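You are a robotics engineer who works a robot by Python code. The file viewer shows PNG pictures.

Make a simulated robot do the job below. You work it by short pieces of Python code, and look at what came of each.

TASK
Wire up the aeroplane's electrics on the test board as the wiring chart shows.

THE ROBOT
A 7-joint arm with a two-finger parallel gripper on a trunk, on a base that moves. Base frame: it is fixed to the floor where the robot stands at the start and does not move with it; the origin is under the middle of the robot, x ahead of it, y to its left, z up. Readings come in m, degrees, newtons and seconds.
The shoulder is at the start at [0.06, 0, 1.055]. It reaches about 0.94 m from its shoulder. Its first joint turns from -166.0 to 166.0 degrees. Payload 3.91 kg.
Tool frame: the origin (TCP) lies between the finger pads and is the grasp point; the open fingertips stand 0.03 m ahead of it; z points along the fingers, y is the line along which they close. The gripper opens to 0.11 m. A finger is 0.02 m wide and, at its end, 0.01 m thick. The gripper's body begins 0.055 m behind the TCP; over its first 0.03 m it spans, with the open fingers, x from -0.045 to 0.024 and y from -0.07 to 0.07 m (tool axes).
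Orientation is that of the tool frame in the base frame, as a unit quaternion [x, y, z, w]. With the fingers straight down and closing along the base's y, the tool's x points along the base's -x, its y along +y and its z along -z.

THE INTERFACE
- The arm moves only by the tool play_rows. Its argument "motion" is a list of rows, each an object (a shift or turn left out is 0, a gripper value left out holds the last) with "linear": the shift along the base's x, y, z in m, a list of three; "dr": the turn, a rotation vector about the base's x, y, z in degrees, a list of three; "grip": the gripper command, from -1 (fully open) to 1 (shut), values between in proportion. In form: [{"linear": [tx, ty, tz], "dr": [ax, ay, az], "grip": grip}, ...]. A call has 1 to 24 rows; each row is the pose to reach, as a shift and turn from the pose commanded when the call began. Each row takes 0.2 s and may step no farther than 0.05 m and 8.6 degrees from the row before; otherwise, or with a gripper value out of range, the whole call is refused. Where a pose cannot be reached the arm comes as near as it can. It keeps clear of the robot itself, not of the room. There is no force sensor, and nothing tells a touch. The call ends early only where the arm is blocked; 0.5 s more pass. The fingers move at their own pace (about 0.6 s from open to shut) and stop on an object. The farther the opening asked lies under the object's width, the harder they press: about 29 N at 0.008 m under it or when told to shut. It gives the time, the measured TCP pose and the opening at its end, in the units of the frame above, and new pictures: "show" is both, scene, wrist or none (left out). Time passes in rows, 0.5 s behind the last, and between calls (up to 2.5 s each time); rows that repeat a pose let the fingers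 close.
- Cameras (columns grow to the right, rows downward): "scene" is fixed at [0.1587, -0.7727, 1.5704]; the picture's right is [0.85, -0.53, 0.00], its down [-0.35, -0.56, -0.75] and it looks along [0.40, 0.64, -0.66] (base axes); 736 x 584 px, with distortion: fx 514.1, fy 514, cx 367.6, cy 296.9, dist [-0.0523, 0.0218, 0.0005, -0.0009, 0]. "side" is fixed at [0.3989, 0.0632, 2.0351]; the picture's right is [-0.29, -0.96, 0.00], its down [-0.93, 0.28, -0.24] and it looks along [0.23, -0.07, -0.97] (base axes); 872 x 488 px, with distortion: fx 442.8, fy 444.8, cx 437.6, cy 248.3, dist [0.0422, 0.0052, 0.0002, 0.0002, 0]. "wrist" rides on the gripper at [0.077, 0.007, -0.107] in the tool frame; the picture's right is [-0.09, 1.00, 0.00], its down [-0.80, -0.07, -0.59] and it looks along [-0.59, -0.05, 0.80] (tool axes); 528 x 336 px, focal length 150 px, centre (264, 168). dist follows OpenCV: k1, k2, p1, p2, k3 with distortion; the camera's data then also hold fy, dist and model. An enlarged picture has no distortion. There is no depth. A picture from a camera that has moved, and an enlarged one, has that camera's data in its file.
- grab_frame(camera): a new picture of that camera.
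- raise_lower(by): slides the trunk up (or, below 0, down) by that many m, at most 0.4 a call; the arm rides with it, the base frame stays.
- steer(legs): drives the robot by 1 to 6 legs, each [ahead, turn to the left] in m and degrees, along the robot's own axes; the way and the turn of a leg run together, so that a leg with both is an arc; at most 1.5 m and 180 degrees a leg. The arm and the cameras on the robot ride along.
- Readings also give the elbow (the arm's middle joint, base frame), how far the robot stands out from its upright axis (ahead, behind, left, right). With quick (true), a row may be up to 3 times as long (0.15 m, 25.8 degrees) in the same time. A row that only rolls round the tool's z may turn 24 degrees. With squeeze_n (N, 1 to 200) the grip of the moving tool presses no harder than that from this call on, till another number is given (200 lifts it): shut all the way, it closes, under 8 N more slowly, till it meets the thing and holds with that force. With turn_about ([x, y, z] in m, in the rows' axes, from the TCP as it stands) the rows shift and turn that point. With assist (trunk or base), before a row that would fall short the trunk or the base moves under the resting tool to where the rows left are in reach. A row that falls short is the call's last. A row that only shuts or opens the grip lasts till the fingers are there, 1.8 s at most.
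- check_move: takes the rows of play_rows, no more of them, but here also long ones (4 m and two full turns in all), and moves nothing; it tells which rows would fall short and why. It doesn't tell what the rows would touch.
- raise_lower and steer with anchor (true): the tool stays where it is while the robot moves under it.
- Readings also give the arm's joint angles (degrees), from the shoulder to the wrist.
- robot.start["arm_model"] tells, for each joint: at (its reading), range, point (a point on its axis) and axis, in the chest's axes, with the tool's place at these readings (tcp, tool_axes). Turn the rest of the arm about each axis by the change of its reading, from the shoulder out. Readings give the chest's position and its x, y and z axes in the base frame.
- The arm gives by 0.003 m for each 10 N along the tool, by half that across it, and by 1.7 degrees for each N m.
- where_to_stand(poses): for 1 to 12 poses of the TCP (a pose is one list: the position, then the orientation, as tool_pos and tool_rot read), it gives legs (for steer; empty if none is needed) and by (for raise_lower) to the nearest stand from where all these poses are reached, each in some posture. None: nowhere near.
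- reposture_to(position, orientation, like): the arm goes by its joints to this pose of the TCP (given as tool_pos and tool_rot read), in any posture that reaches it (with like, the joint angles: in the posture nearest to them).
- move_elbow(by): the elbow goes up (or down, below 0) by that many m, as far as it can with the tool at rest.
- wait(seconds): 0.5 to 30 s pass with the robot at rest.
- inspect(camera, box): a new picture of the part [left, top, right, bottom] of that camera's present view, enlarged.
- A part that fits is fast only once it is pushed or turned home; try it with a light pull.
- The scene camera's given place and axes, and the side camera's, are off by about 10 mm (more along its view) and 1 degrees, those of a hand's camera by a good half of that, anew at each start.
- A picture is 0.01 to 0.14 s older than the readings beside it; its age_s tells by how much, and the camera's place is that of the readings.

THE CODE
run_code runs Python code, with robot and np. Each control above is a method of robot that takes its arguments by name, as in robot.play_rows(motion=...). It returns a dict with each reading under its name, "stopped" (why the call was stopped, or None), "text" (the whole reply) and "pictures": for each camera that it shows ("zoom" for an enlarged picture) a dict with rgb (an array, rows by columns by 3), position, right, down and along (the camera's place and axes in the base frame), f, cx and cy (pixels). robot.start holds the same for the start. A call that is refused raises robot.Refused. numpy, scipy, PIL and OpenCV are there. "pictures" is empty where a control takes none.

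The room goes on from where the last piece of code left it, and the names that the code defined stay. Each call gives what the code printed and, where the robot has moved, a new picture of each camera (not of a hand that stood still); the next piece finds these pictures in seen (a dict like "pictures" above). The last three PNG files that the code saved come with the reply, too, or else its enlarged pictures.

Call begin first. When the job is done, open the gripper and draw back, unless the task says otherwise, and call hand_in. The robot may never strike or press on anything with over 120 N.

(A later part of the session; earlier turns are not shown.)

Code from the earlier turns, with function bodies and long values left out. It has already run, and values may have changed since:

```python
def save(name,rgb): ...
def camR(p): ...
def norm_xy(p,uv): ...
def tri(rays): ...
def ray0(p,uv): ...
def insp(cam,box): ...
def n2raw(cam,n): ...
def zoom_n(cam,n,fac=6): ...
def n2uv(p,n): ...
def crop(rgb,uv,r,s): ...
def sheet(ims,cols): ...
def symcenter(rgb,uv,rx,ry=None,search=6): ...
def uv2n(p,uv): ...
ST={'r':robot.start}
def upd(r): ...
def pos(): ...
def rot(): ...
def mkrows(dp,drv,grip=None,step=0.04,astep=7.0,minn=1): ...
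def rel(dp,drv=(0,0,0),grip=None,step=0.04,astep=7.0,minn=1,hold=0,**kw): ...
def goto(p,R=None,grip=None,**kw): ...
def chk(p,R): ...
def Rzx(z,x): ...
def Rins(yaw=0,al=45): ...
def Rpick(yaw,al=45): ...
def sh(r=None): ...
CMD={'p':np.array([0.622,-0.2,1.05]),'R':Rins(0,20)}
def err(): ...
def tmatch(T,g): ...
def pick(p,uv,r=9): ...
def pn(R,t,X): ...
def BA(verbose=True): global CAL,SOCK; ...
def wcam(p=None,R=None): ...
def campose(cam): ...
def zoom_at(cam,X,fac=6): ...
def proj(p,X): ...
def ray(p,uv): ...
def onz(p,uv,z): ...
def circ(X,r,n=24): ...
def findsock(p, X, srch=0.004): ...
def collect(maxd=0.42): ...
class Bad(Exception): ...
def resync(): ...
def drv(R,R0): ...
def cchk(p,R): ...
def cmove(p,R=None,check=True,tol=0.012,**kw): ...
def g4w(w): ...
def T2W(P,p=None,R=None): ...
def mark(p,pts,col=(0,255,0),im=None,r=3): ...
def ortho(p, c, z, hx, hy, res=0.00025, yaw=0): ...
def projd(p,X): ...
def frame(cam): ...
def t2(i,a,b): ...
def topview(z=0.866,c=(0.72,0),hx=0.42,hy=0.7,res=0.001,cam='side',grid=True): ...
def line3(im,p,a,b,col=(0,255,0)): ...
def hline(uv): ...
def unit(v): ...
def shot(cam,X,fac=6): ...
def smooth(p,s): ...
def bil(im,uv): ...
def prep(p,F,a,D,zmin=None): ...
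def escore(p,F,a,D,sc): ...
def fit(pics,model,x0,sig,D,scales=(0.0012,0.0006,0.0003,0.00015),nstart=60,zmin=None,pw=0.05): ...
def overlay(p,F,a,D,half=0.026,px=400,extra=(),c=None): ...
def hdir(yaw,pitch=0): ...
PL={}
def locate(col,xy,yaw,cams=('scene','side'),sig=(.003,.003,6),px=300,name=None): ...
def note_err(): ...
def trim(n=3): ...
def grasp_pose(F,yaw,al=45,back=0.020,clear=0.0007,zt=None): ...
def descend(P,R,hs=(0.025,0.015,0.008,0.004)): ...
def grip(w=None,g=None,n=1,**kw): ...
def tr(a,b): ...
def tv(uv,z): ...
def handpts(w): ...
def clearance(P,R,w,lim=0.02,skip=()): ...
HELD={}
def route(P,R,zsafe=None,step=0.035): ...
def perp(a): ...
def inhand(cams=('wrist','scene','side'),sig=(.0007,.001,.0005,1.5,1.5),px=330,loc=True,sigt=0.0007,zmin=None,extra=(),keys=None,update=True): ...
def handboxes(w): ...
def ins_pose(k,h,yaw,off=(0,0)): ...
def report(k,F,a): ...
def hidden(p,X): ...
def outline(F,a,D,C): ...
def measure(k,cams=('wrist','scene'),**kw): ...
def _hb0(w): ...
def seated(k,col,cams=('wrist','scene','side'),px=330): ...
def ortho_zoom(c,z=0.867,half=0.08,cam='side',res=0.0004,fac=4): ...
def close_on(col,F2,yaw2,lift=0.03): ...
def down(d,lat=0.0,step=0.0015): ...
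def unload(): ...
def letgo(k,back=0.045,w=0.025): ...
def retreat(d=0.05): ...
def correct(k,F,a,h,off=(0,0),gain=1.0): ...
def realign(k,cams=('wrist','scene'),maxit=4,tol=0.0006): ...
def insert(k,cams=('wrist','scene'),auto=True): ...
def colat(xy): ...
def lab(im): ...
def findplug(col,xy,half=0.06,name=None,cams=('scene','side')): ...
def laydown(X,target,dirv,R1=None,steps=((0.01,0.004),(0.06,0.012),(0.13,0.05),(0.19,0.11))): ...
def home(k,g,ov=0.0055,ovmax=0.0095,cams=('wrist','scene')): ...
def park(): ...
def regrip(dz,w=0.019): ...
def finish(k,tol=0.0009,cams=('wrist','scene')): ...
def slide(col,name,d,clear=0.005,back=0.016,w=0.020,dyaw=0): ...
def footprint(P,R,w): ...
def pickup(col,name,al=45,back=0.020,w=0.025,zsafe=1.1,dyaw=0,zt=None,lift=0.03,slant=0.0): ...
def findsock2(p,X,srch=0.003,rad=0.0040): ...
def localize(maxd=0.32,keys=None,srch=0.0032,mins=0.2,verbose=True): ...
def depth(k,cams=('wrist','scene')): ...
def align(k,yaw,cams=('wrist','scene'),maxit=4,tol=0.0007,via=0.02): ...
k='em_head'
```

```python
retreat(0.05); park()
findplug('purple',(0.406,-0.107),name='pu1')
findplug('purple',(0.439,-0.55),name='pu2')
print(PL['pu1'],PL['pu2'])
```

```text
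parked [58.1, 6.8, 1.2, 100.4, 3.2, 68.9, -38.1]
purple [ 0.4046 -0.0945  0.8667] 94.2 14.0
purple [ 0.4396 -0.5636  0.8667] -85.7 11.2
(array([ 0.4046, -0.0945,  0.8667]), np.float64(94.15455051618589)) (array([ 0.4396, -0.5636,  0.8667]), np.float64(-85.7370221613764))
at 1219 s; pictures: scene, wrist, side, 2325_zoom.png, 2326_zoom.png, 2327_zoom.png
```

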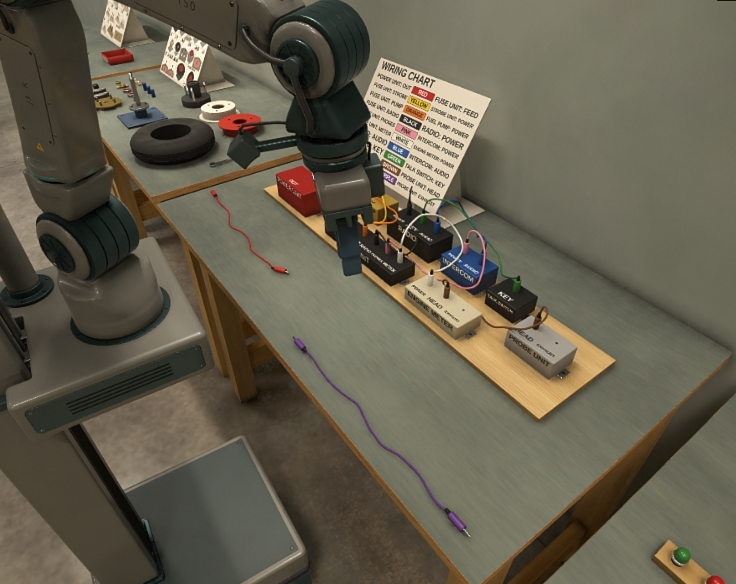

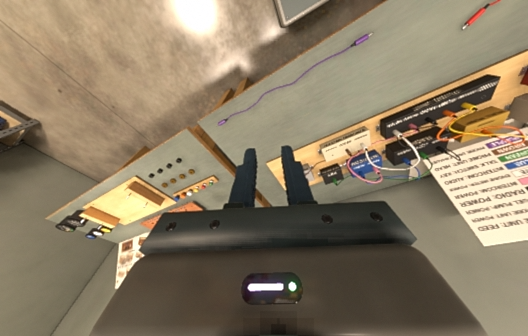

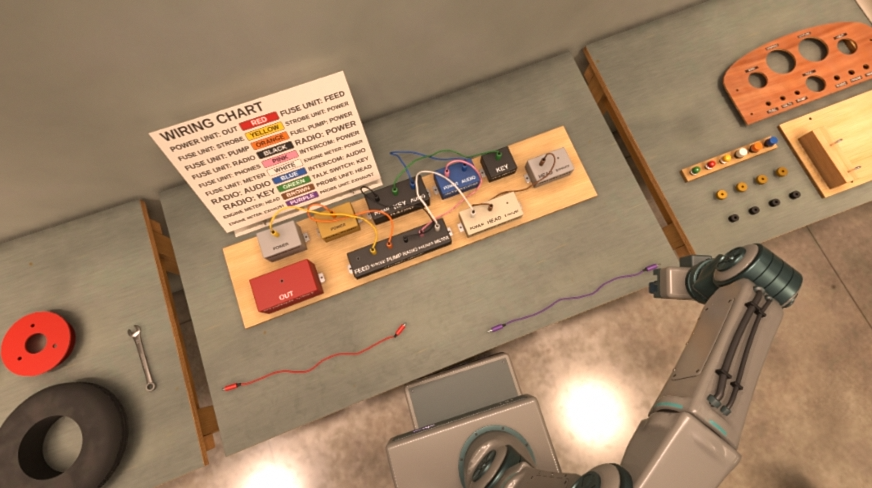

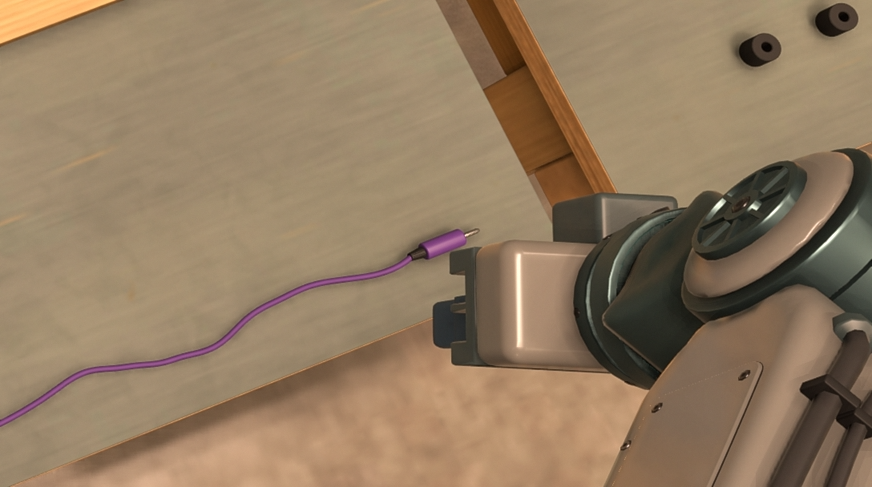

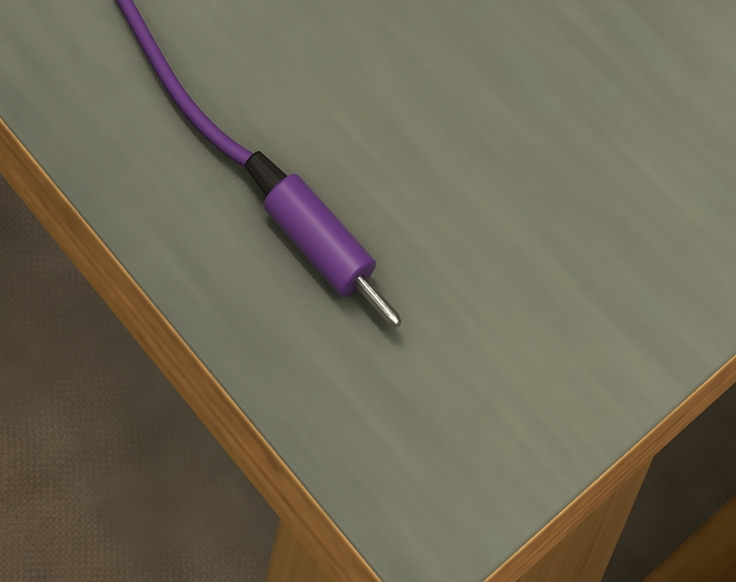

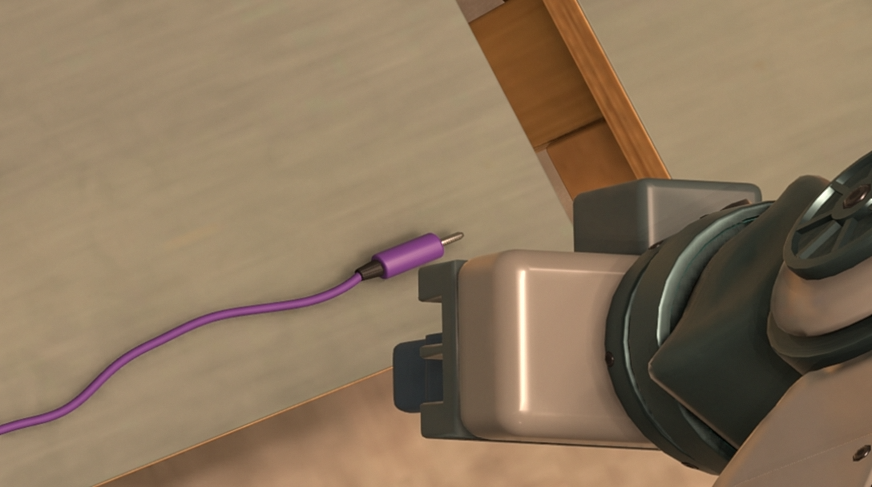

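```python
pickup('purple','pu1',w=0.024,back=0.020)
```

```text
clear {'finger/table': 0.7}
purple [ 0.4046 -0.0948  0.8667] 94.5 6.7
wrist-fixed [ 0.  -0.3  0. ]
(array([-0.3, -0.7,  0.5]), array([ 0.04, -0.18, -0.11]))
purple [ 0.4043 -0.0942  0.8667] 94.5 6.3
along shift 1.1
width 0.0106 (array([-0.3, -0.8,  0.3]), array([ 0.04, -0.18, -0.11]))
loc NONE
inhand d(mm,deg) [-0.39  1.17 -0.08] [-0.39  0.02] score 5.8
at 1233 s; pictures: scene, wrist, side, 2343_zoom.png, 2348_zoom.png, 2349_zoom.png
```

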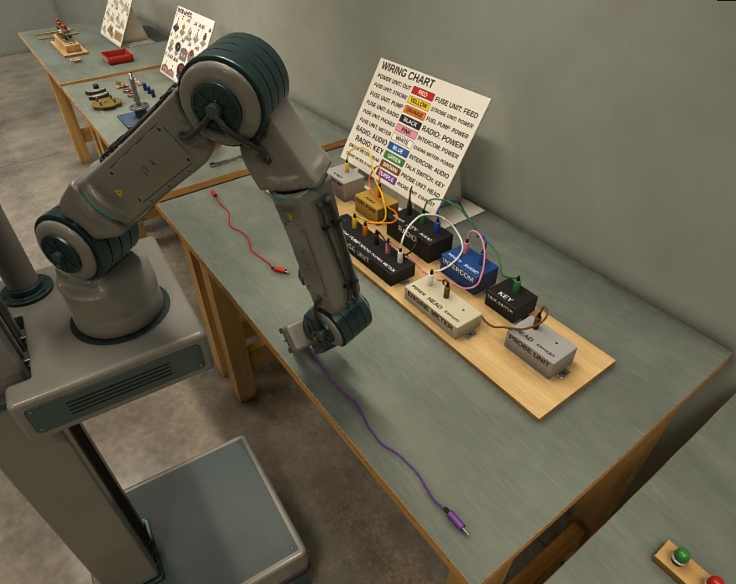

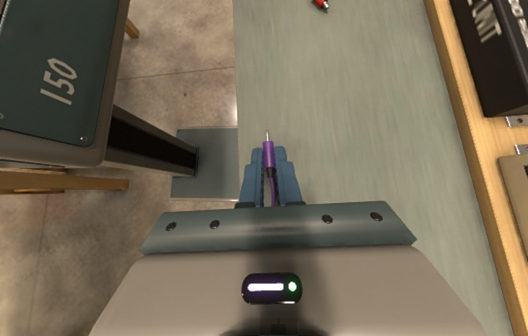

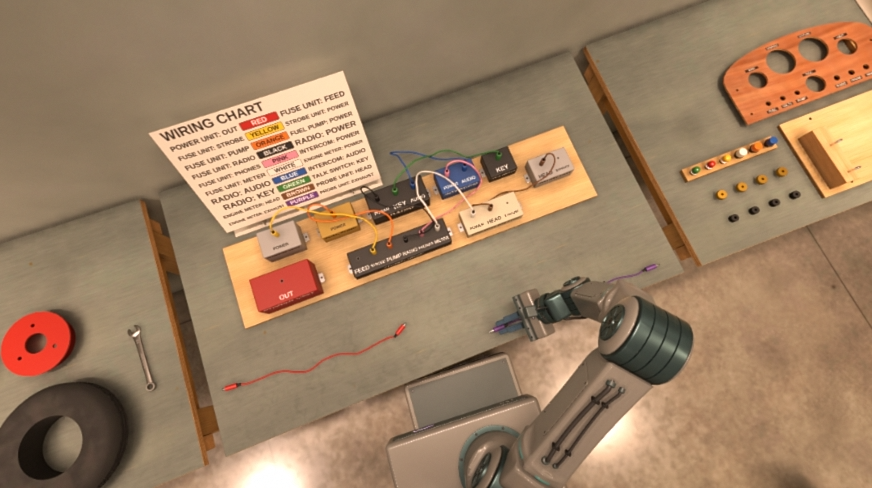

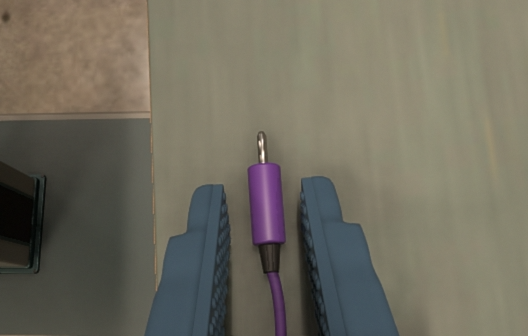

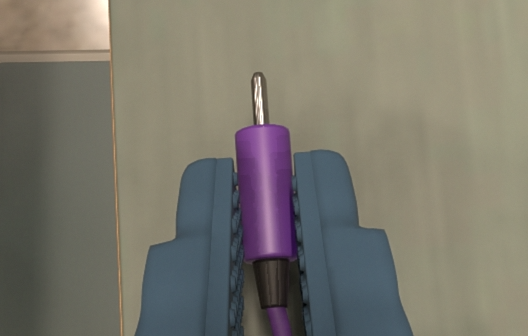

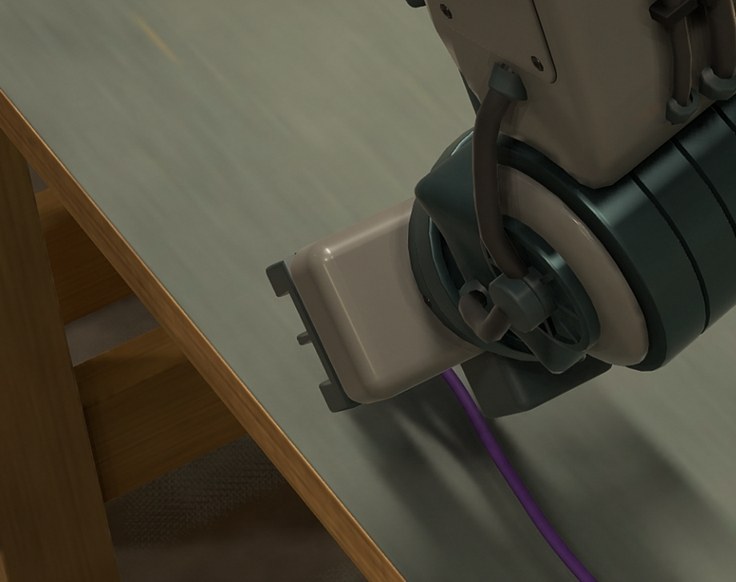

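```python
cmove((0.47,-0.08,0.95),Rpick(94,45),step=0.015)
cmove((0.53,-0.08,1.06),Rpick(94,50),step=0.015)
cmove((0.53,-0.15,1.18),Rpick(100,60),step=0.015)
print(err())
```

```text
(array([-1.1, -0.7,  1.5]), array([-0.23,  0.01, -0.08]))
at 1239 s; pictures: scene, wrist, side
```

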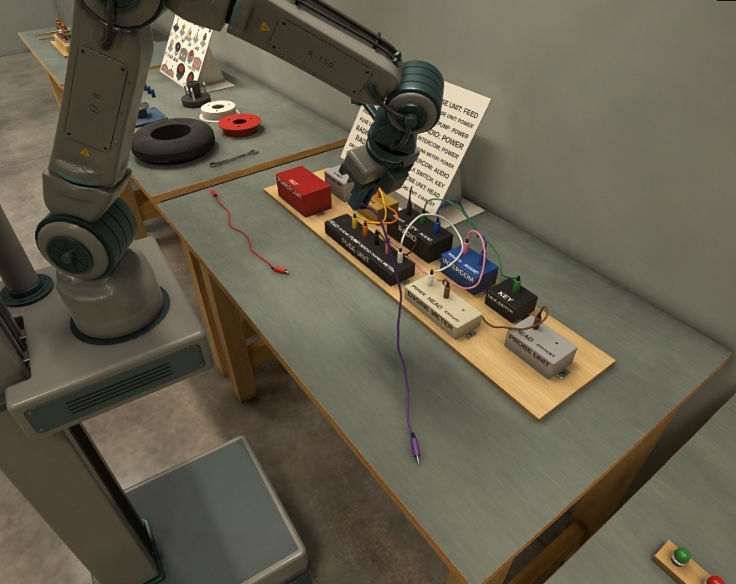

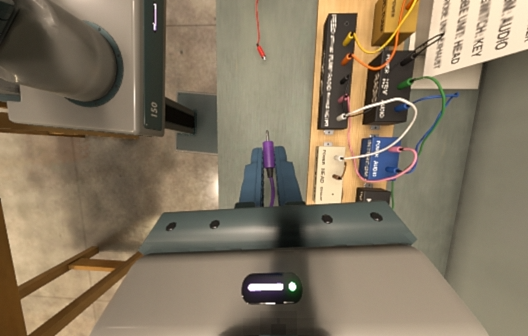

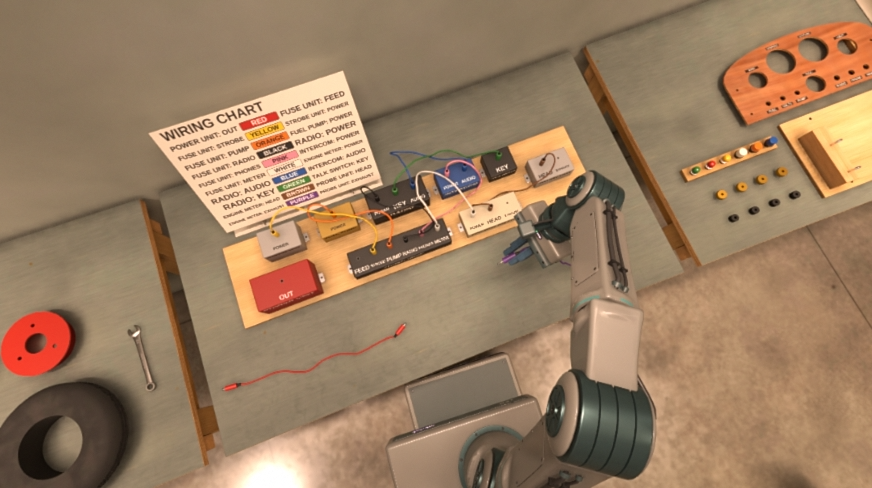

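```python
cmove((0.53,-0.29,1.27),Rins(-45,15),step=0.012)
cmove((0.52,-0.39,1.37),Rins(-40,45),step=0.012)
robot.wait(seconds=8)
G=np.array([0.53,-0.42,0.97])
pa=shot('scene',G,3); pb=shot('side',G,3)
print(err())
```

```text
(array([-0.9,  1. ,  0.8]), array([-0.35,  0.19, -0.29]))
at 1253 s; pictures: scene, wrist, side, 2363_zoom.png, 2364_zoom.png
```

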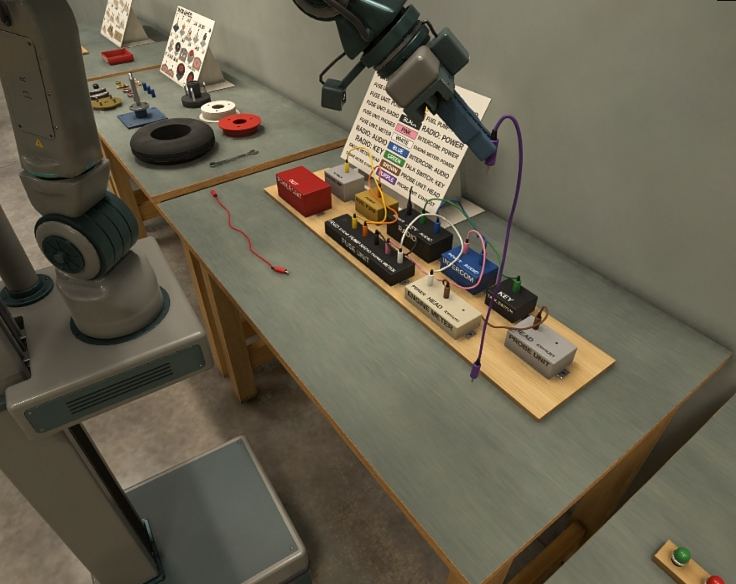

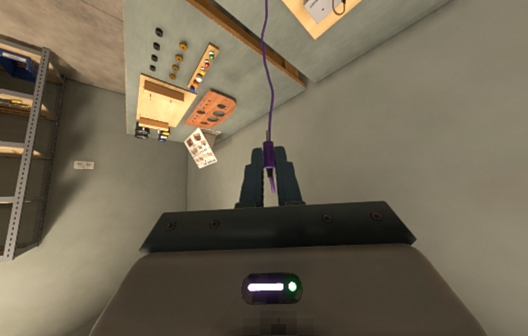

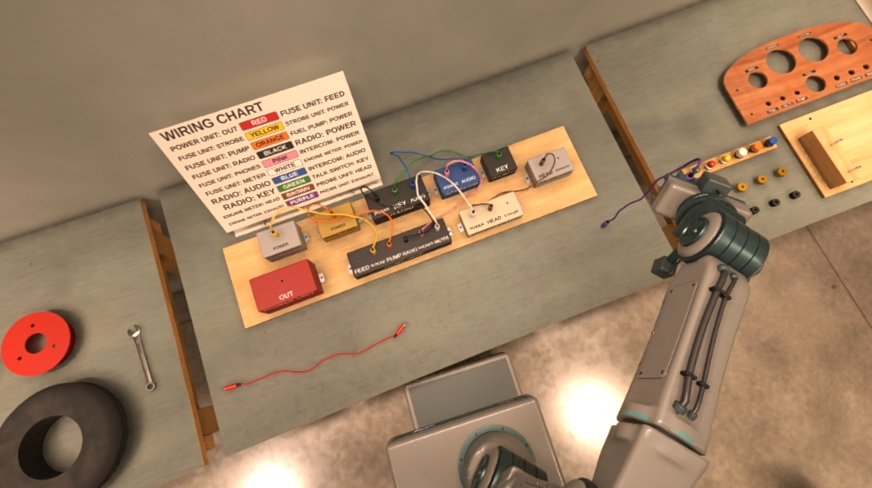

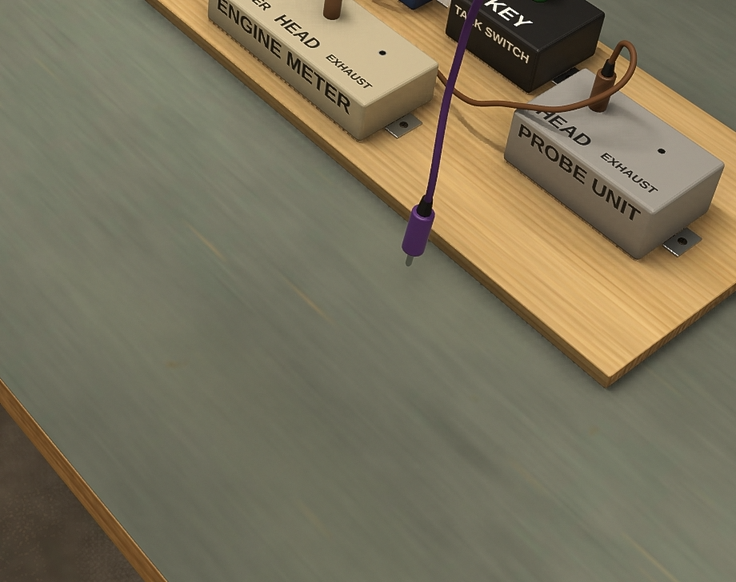

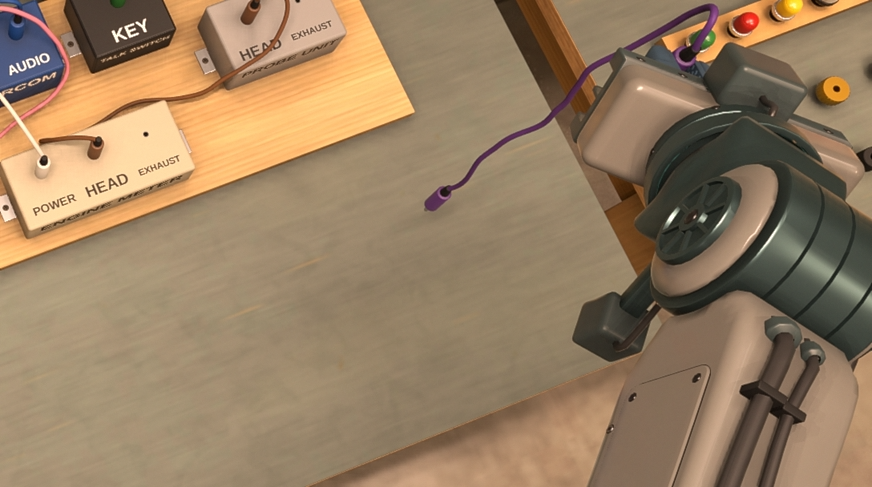

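```python
X,e=tri([ray(pa,(408,266)),ray(pb,(424,211))]);print(X,e)
laydown(X,(0.525,-0.468),(0,1))
print(CMD['p'])
cmove((0.57,-0.26,1.125),Rins(-30,45),step=0.02)
cmove((0.63,-0.32,1.085),Rins(-20,45),step=0.02)
cmove((0.72,-0.39,1.03),Rins(-10,45),step=0.015)
for y in (-25,-10,0,10):
    R=Rins(y,45); P=SOCK['probe_ex']-R.apply(HELD['F'])
    print(y,clearance(P,R,0.0106), cchk(P,R))
```

```text
[ 0.5617 -0.4178  0.9652] [0.0004038150098601428, 0.00040381500985980505]
[ 0.4833 -0.2502  1.1555]
Traceback (most recent call last):
  File "code122", line 6, in <module>
    cmove((0.72,-0.39,1.03),Rins(-10,45),step=0.015)
    ~~~~~^^^^^^^^^^^^^^^^^^^^^^^^^^^^^^^^^^^^^^^^^^^
  File "code13", line 12, in cmove
    if not t.startswith('every row is in reach'): raise Bad('reach: '+t)
                                                  ^^^^^^^^^^^^^^^^^^^^^^
Bad: reach: would fall short: row 1 (row 1: joint 1 at its end (1 is at the shoulder); short by 0.113 m and 9.0 degrees; another posture of the arm reaches the last pose; with assist the robot looks for a place from which the rows are in reach)
at 1269 s; pictures: scene, wrist, side
```

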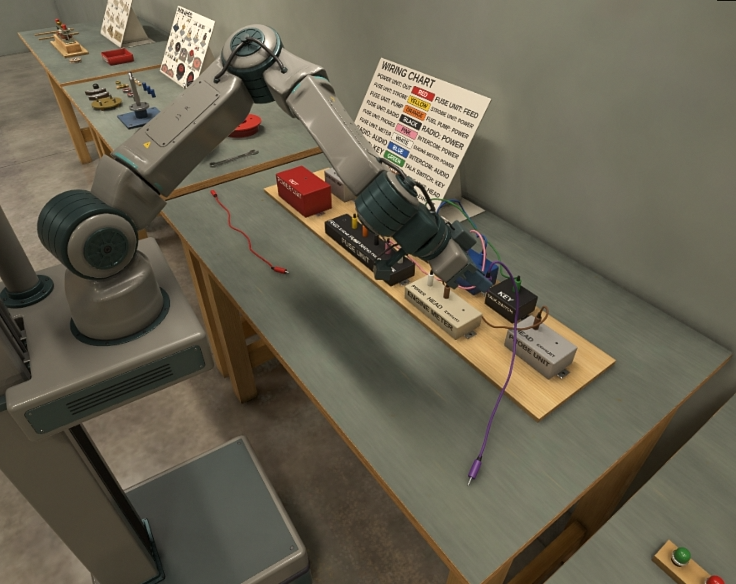

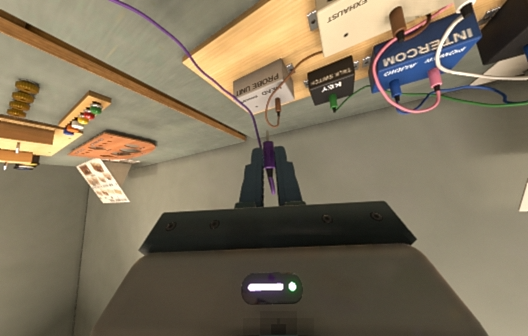

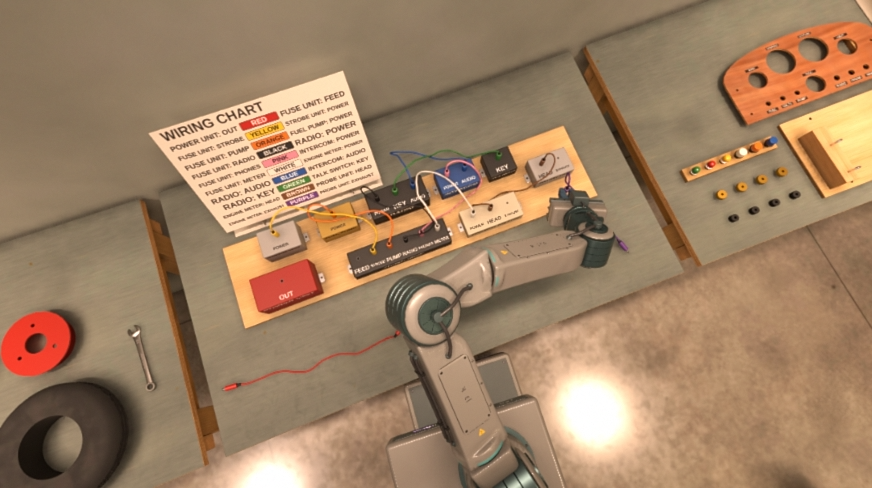

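```python
r=robot.wait(seconds=0.5)
print(r['text'])
print(CMD['p'])
am=robot.start['arm_model']; print(am)
```

```text
time: 1271.7
tool_pos: [0.6298, -0.321, 1.0844]
tool_rot: [0.161, 0.909, -0.068, 0.377]
width: 0.0106
joint angles: [163.8, -60.3, 101.3, 114.0, -64.9, -61.4, 88.1]
elbow: [0.4606, 0.0615, 1.3372]
trunk travel left (down, up): [-0.604, 0.006]
robot x, y, heading: [0.071, 0.0016, 0.1]
stands out: [0.592, 0.25, 0.258, 0.37]
chest position: [0.0706, 0.0046, 1.1584]
chest axes: [[1.0, 0.0012, -0.0001], [-0.0012, 1.0, 0.0], [0.0001, 0.0, 1.0]]
[ 0.63  -0.32   1.085]
{'at': [-3.4, -10.06, -40.49, 114.31, -6.78, 73.48, -34.74], 'range': [[-164.0, 164.0], [-84.0, 118.0], [-147.0, 147.0], [2.0, 147.0], [-164.0, 164.0], [-115.0, 115.0], [-172.0, 172.0]], 'point': [[0.06, 0.0, -0.1599], [0.06, 0.0, 0.0001], [0.0401, -0.0012, 0.1123], [0.0234, -0.0268, 0.3792], [0.1179, -0.0977, 0.3834], [0.3055, -0.2276, 0.3157], [0.3055, -0.2276, 0.2457]], 'axis': [[0.0, 0.0, -1.0], [-0.0593, 0.9982, 0.0], [-0.1744, -0.0104, 0.9846], [0.5931, 0.7971, 0.1134], [0.7881, -0.546, -0.2843], [0.5695, 0.822, 0.0002], [0.0002, 0.0002, -1.0]], 'slides': [False, False, False, False, False, False, False], 'tcp': [0.3055, -0.2276, 0.1107], 'tool_axes': [[-1.0, -0.0003, -0.0002], [-0.0003, 1.0, 0.0002], [0.0002, 0.0002, -1.0]]}
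at 1272 s; pictures: scene, wrist, side
```

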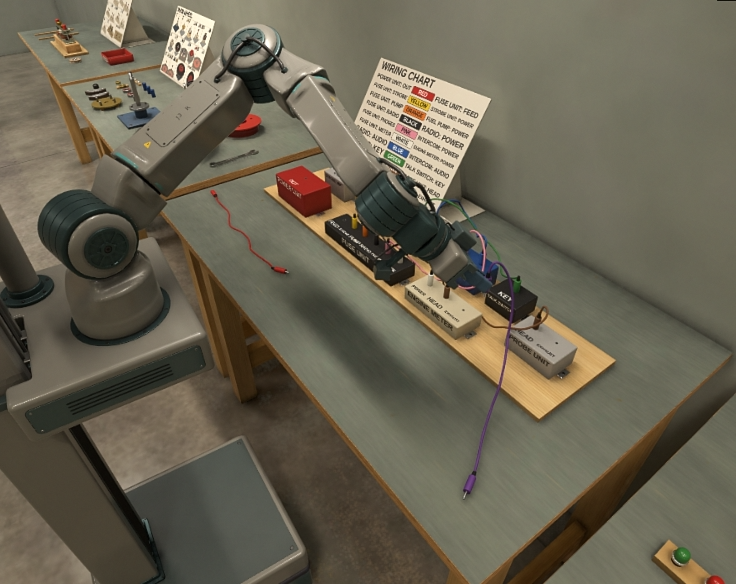

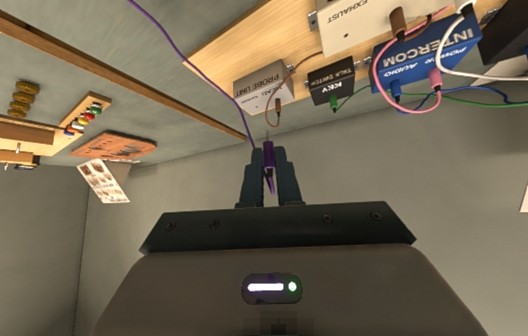

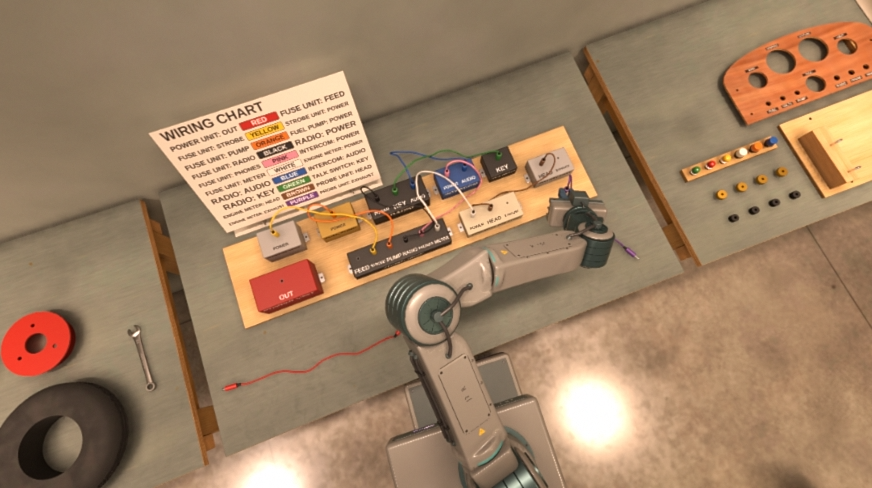

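```python
for P,R in (((0.56,-0.30,1.18),Rins(-35,45)),((0.52,-0.36,1.30),Rins(-40,45)),((0.52,-0.40,1.44),Rins(-40,45))):
    cmove(P,R,step=0.015)
r=robot.wait(seconds=1); print(r['text'])
```

```text
time: 1279.8
tool_pos: [0.5193, -0.3996, 1.4396]
tool_rot: [0.313, 0.869, -0.13, 0.36]
width: 0.0106
joint angles: [164.0, -30.5, 81.0, 83.2, -120.5, -65.3, 137.7]
elbow: [0.3213, 0.0201, 1.4899]
trunk travel left (down, up): [-0.604, 0.006]
robot x, y, heading: [0.071, 0.0016, 0.1]
stands out: [0.481, 0.25, 0.258, 0.435]
chest position: [0.0685, 0.0049, 1.1582]
chest axes: [[1.0, 0.0012, 0.0], [-0.0012, 1.0, 0.0], [0.0, 0.0, 1.0]]
at 1280 s; pictures: scene, wrist, side
```

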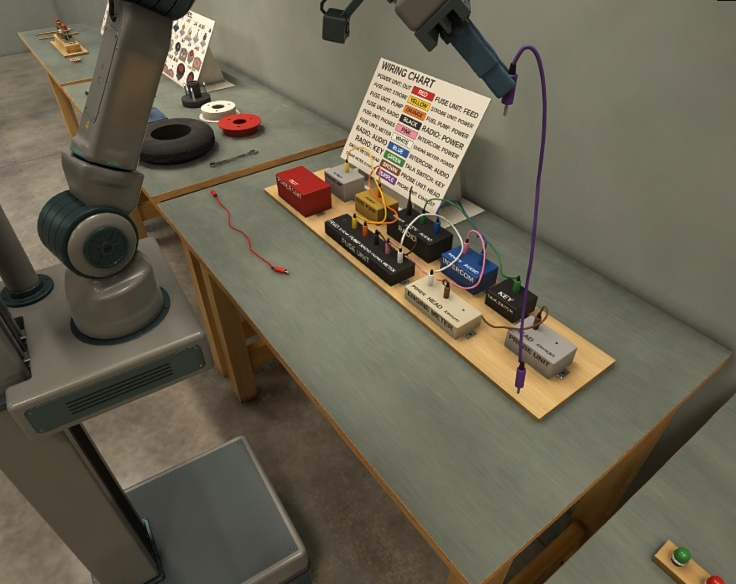

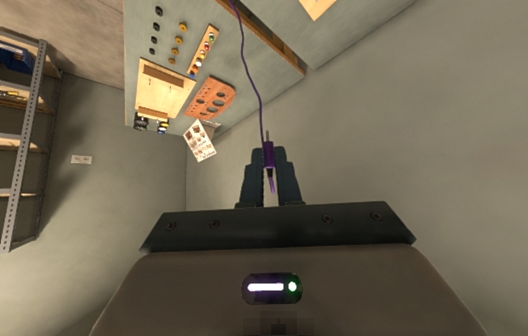

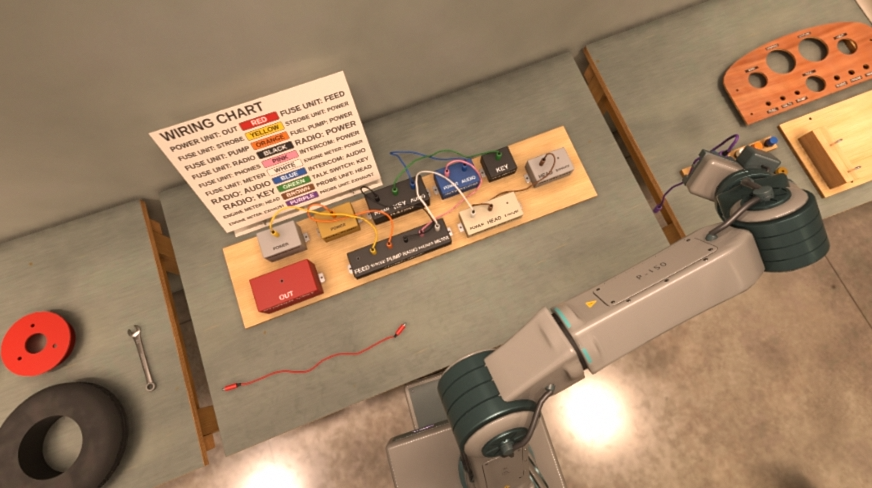

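```python
from scipy.spatial.transform import Rotation as Rot_
from scipy.optimize import least_squares as lsq_
am=robot.start['arm_model']
def fk_(q,chest=np.array([0.0695,0.0047,1.1583])):
    Rr=np.eye(3);t=np.zeros(3);pts=[]
    for i in range(7):
        p=np.array(am['point'][i]);a=np.array(am['axis'][i]);a=a/np.linalg.norm(a)
        pts.append(Rr@p+t+chest)
        Ri=Rot_.from_rotvec(a*np.radians(q[i]-am['at'][i])).as_matrix()
        t=t+Rr@(p-Ri@p);Rr=Rr@Ri
    return Rr@np.array(am['tcp'])+t+chest,Rot_.from_matrix(Rr@np.array(am['tool_axes']).T),pts
def ik_(P,R,q0,w=1e-5):
    f=lambda q:np.r_[fk_(q)[0]-P,0.2*(fk_(q)[1]*R.inv()).as_rotvec(),w*(q-q0)]
    return lsq_(f,np.array(q0,float)).x
qn=np.array([164.0,-30.5,81.0,83.2,-120.5,-65.3,137.7])
print(fk_(qn)[0])
qt=ik_(np.array([0.52,-0.40,1.44]),Rins(-40,45),np.array([60,15,10,75,0,45,0.]));print(qt.round(1))
for s in np.linspace(0,1,9):
    p,R,pts=fk_(qn+(qt-qn)*s);print(round(s,2),p.round(3),R.apply([0,0,1]).round(2),pts[3].round(2))
```

```text
[ 0.5187 -0.4     1.4391]
[59.6  5.  12.7 82.9  5.6 47.6 -9.5]
0.0 [ 0.519 -0.4    1.439] [ 0.54 -0.45 -0.71] [0.32 0.02 1.49]
0.12 [ 0.551 -0.374  1.552] [ 0.77 -0.53 -0.34] [0.28 0.05 1.5 ]
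0.25 [ 0.536 -0.358  1.653] [ 0.82 -0.58  0.03] [0.24 0.06 1.52]
0.38 [ 0.491 -0.366  1.717] [ 0.71 -0.65  0.27] [0.21 0.06 1.53]
0.5 [ 0.443 -0.398  1.73 ] [ 0.55 -0.77  0.32] [0.18 0.05 1.53]
0.62 [ 0.418 -0.438  1.692] [ 0.44 -0.88  0.17] [0.16 0.03 1.54]
0.75 [ 0.427 -0.463  1.616] [ 0.43 -0.9  -0.12] [ 0.15 -0.    1.54]
0.88 [ 0.466 -0.452  1.524] [ 0.48 -0.76 -0.45] [ 0.15 -0.03  1.54]
1.0 [ 0.52 -0.4   1.44] [ 0.54 -0.45 -0.71] [ 0.17 -0.05  1.53]
at 1280 s; pictures: none, as the robot has not moved
```

```python
try:
    r=robot.reposture_to(position=[0.52,-0.40,1.44],orientation=[float(v) for v in Rins(-40,45).as_quat()],like=[float(v) for v in qt])
    print(r['text']); resync()
    r=robot.wait(seconds=6)
except robot.Refused as ex: print('refused',ex)
print(CMD['p'])
```

```text
refused it found no way there; nothing moved
[ 0.52 -0.4   1.44]
at 1282 s; pictures: scene, wrist, side
```

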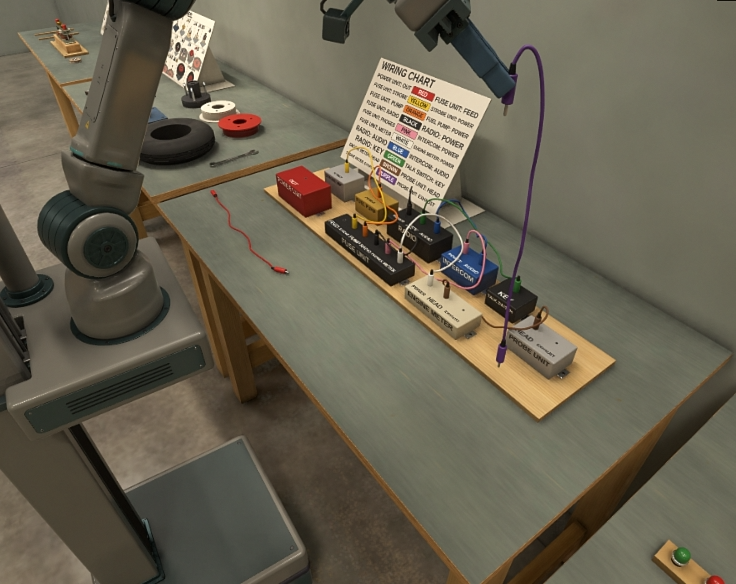

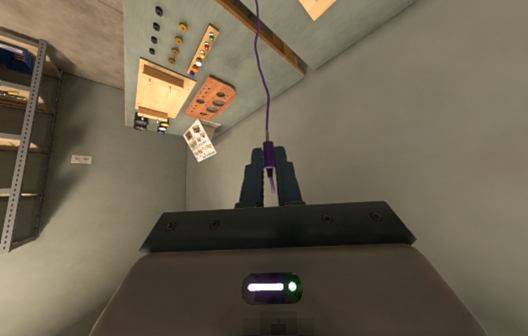

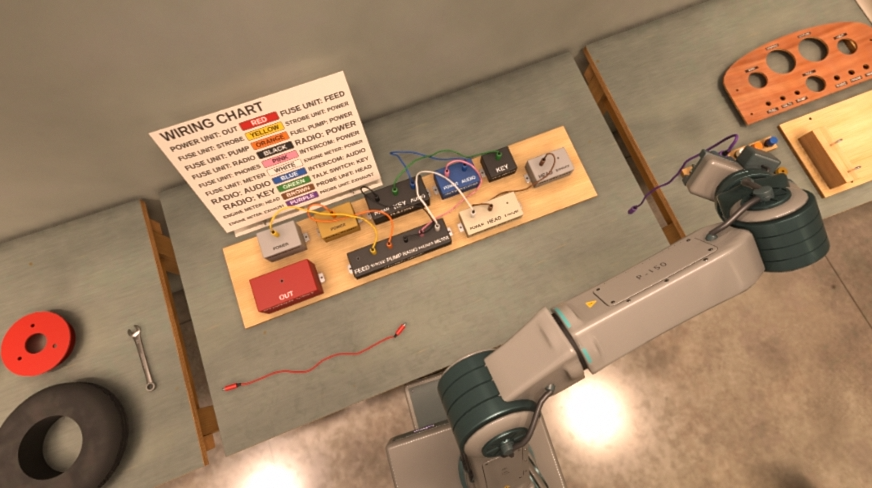

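```python
for P,yaw in (((0.55,-0.40,1.43),0),((0.56,-0.38,1.43),10),((0.55,-0.40,1.43),-10)):
    qt=ik_(np.array(P),Rins(yaw,45),np.array([60,5,0,85,-120,-55,130.]));print(P,yaw,qt.round(1))
    for s in np.linspace(0,1,5):
        p,R,pts=fk_(qn+(qt-qn)*s);print('  ',round(s,2),p.round(3),R.apply(HELD['a']).round(2),pts[3].round(2))
for yaw in (-25,-10,0,10):
    R=Rins(yaw,45); P=SOCK['probe_ex']-R.apply(HELD['F'])
    print(yaw,clearance(P,R,0.0106),ik_(P,R,np.array([40,50,0,70,-90,-25,90.])).round(0))
```

```text
(0.55, -0.4, 1.43) 0 [  55.5   16.3   -0.3   69.6 -141.3  -69.7  118.4]
   0.0 [ 0.519 -0.4    1.439] [ 0.   -0.01 -1.  ] [0.32 0.02 1.49]
   0.25 [ 0.486 -0.332  1.556] [ 0.15 -0.13 -0.98] [0.23 0.05 1.52]
   0.5 [ 0.447 -0.341  1.585] [ 0.24 -0.11 -0.96] [0.16 0.01 1.54]
   0.75 [ 0.469 -0.386  1.534] [ 0.2  -0.03 -0.98] [ 0.15 -0.06  1.53]
   1.0 [ 0.55 -0.4   1.43] [ 0.01  0.   -1.  ] [ 0.21 -0.11  1.51]
(0.56, -0.38, 1.43) 10 [  56.1   18.3    1.7   66.7 -139.4  -76.   112. ]
   0.0 [ 0.519 -0.4    1.439] [ 0.   -0.01 -1.  ] [0.32 0.02 1.49]
   0.25 [ 0.488 -0.327  1.557] [ 0.14 -0.13 -0.98] [0.23 0.05 1.52]
   0.5 [ 0.451 -0.332  1.588] [ 0.24 -0.11 -0.97] [0.16 0.01 1.54]
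   0.75 [ 0.475 -0.373  1.535] [ 0.19 -0.03 -0.98] [ 0.15 -0.07  1.53]
   1.0 [ 0.56 -0.38  1.43] [ 0.01  0.   -1.  ] [ 0.22 -0.12  1.51]
(0.55, -0.4, 1.43) -10 [  52.7   13.1   -1.4   74.1 -145.8  -61.8  128. ]
   0.0 [ 0.519 -0.4    1.439] [ 0.   -0.01 -1.  ] [0.32 0.02 1.49]
   0.25 [ 0.487 -0.334  1.55 ] [ 0.14 -0.13 -0.98] [0.23 0.06 1.52]
   0.5 [ 0.452 -0.342  1.579] [ 0.23 -0.12 -0.97] [0.16 0.02 1.54]
   0.75 [ 0.472 -0.385  1.529] [ 0.19 -0.03 -0.98] [ 0.15 -0.04  1.54]
   1.0 [ 0.55 -0.4   1.43] [ 0.01 -0.   -1.  ] [ 0.2  -0.09  1.52]
-25 {'finger/probe': 7.0, 'finger/plug probe_head': 11.5} [ 27.  58. -10.  80. -75. -12.  75.]
-10 {'finger/probe': 7.0, 'finger/plug probe_head': 16.5} [ 36.  59.  -3.  76. -96. -21.  79.]
0 {'finger/probe': 7.0, 'finger/plug probe_head': 18.8} [  37.   62.   -5.   71. -104.  -31.   79.]
10 {'finger/probe': 7.0} [  38.   65.   -7.   64. -110.  -41.   79.]
at 1282 s; pictures: none, as the robot has not moved
```

```python
qt=ik_(np.array((0.55,-0.40,1.43)),Rins(0,45),np.array([60,5,0,85,-120,-55,130.]))
def rep_(q):
    p,R,_=fk_(q)
    r=robot.reposture_to(position=[float(v) for v in p],orientation=[float(v) for v in R.as_quat()],like=[float(v) for v in q])
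    print([l for l in r['text'].split('\n') if l.startswith(('joint','tool_pos','width','stopped'))],r['stopped']); resync()
try:
    rep_(qn+(qt-qn)*0.5); rep_(qt)
    robot.wait(seconds=12)
except robot.Refused as ex: print('refused',ex)
G=np.array([0.59,-0.40,1.03])
pa=shot('scene',G,3); pb=shot('side',G,3)
print(CMD['p'],err())
```

```text
['tool_pos: [0.4481, -0.3409, 1.5854]', 'width: 0.0106', 'joint angles: [106.2, -6.9, 37.4, 76.7, -131.6, -66.9, 128.2]'] None
['tool_pos: [0.5509, -0.4012, 1.4298]', 'width: 0.0106', 'joint angles: [54.6, 16.3, -1.6, 69.8, -141.1, -69.7, 118.3]'] None
[ 0.5189 -0.3998  1.4401] (array([0., 0., 0.]), array([0., 0., 0.]))
at 1301 s; pictures: scene, wrist, side, 2398_zoom.png, 2399_zoom.png
```

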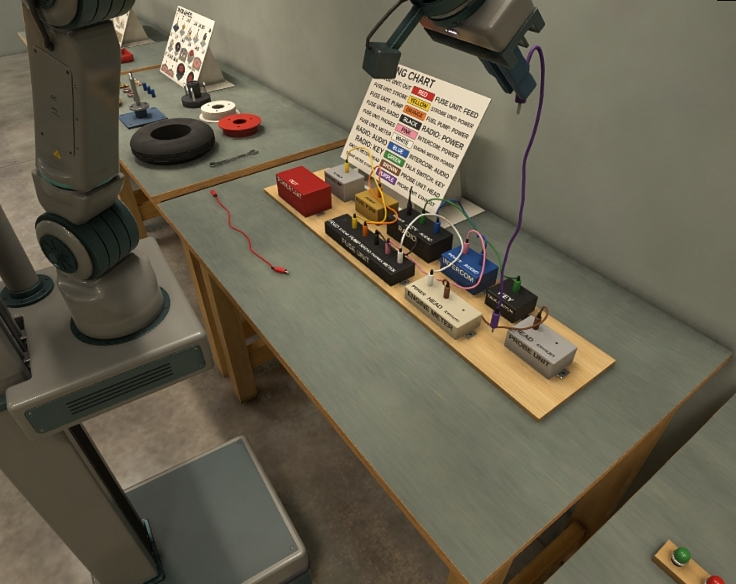

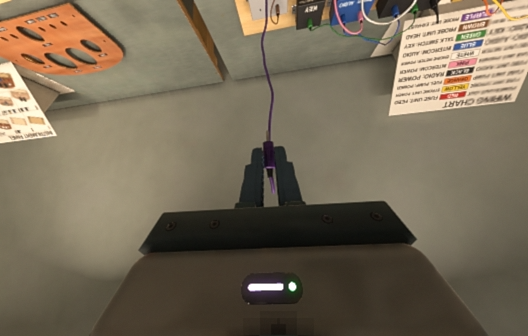

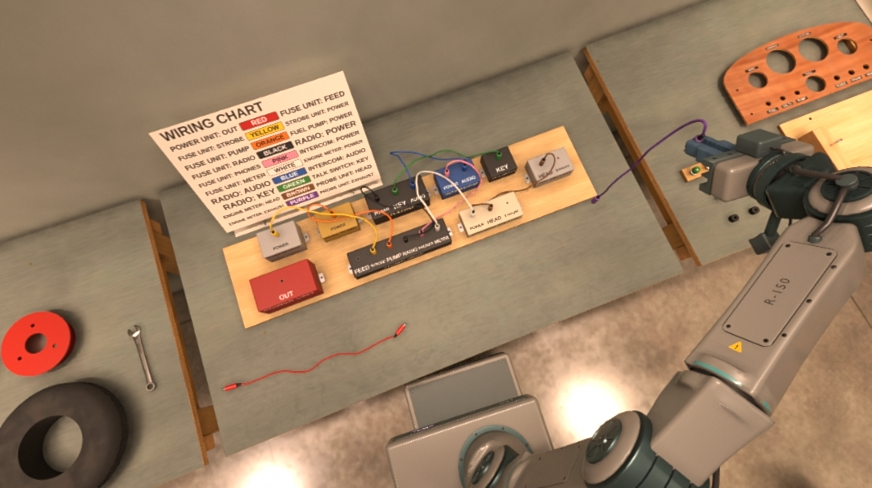

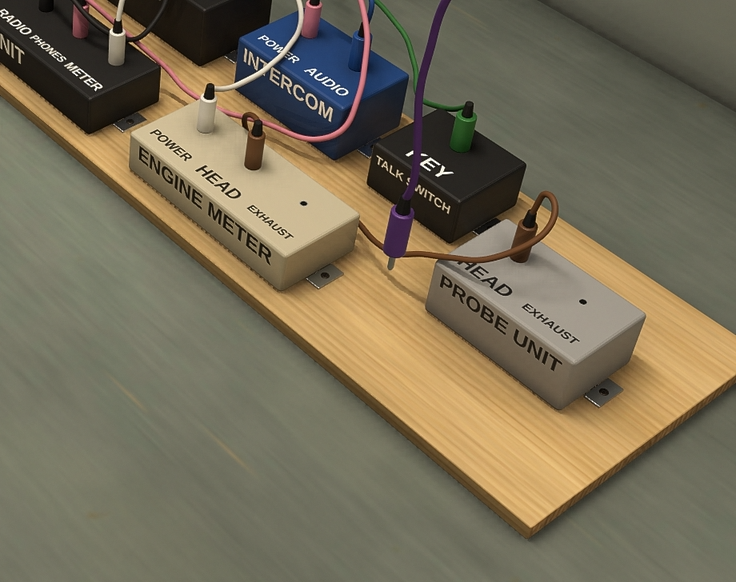

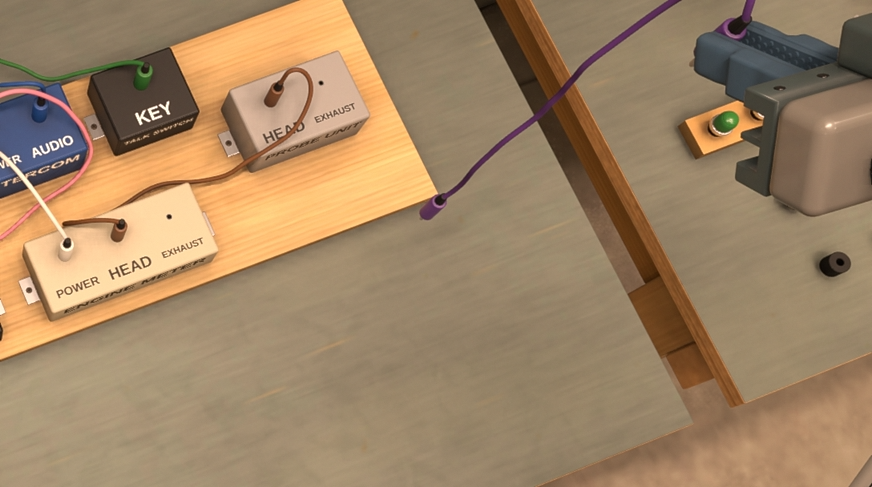

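```python
upd(robot.wait(seconds=0.5)); resync(); print(CMD['p'])
X,e=tri([ray(pa,(390,269)),ray(pb,(420,219))]);print(X,e)
laydown(X,(0.475,-0.43),(0.8,0.6),steps=((0.01,0.004),(0.06,0.012),(0.13,0.045),(0.19,0.095)))
print(CMD['p'],ST['r']['joint angles'])
cmove((0.69,-0.365,1.13),Rins(0,45),step=0.015)
cmove((0.745,-0.40,1.04),Rins(0,45),step=0.015,hold=4)
print(ST['r']['joint angles'])
```

```text
[ 0.5508 -0.401   1.4301]
[ 0.6154 -0.3926  1.0255] [0.00022370911482498692, 0.0002237091148251848]
[ 0.5624 -0.3244  1.1703] [50.4, 16.4, 1.8, 114.0, -114.7, -35.0, 80.4]
[42.5, 50.9, 2.9, 76.9, -119.6, -29.6, 90.4]
at 1321 s; pictures: scene, wrist, side
```

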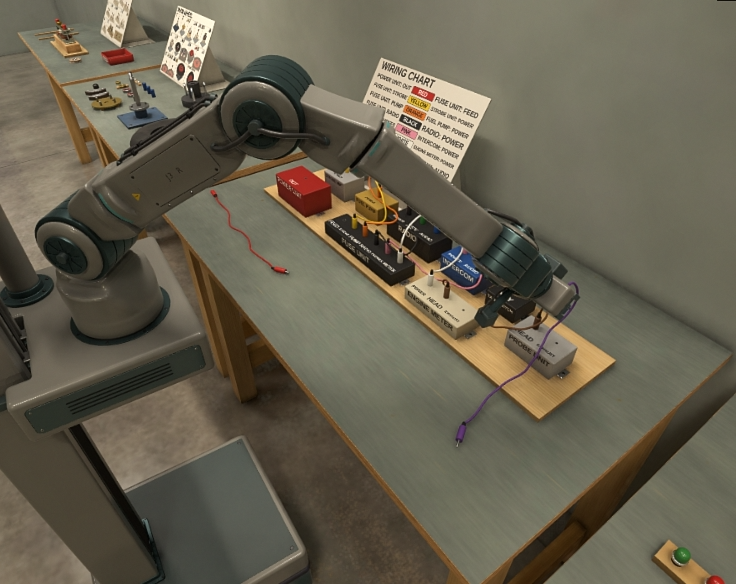

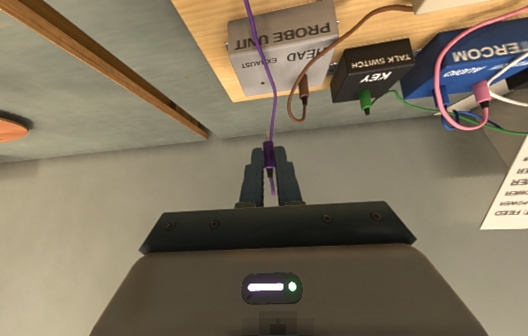

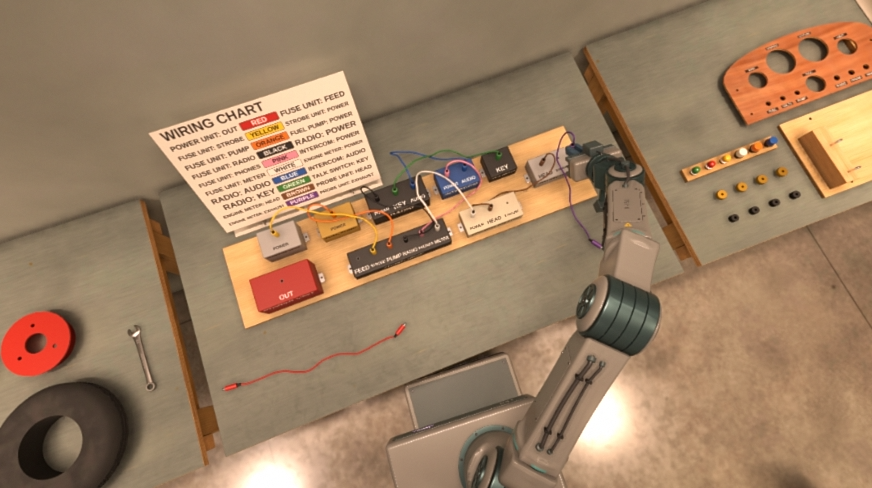

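```python
cmove((0.745,-0.385,1.04),Rins(-30,45),step=0.012,hold=4)
a=shot('scene',np.array([0.77,-0.41,0.97]),5); b=shot('side',np.array([0.77,-0.41,0.97]),6)
```

```text
at 1323 s; pictures: scene, wrist, side, 2420_zoom.png, 2421_zoom.png
```

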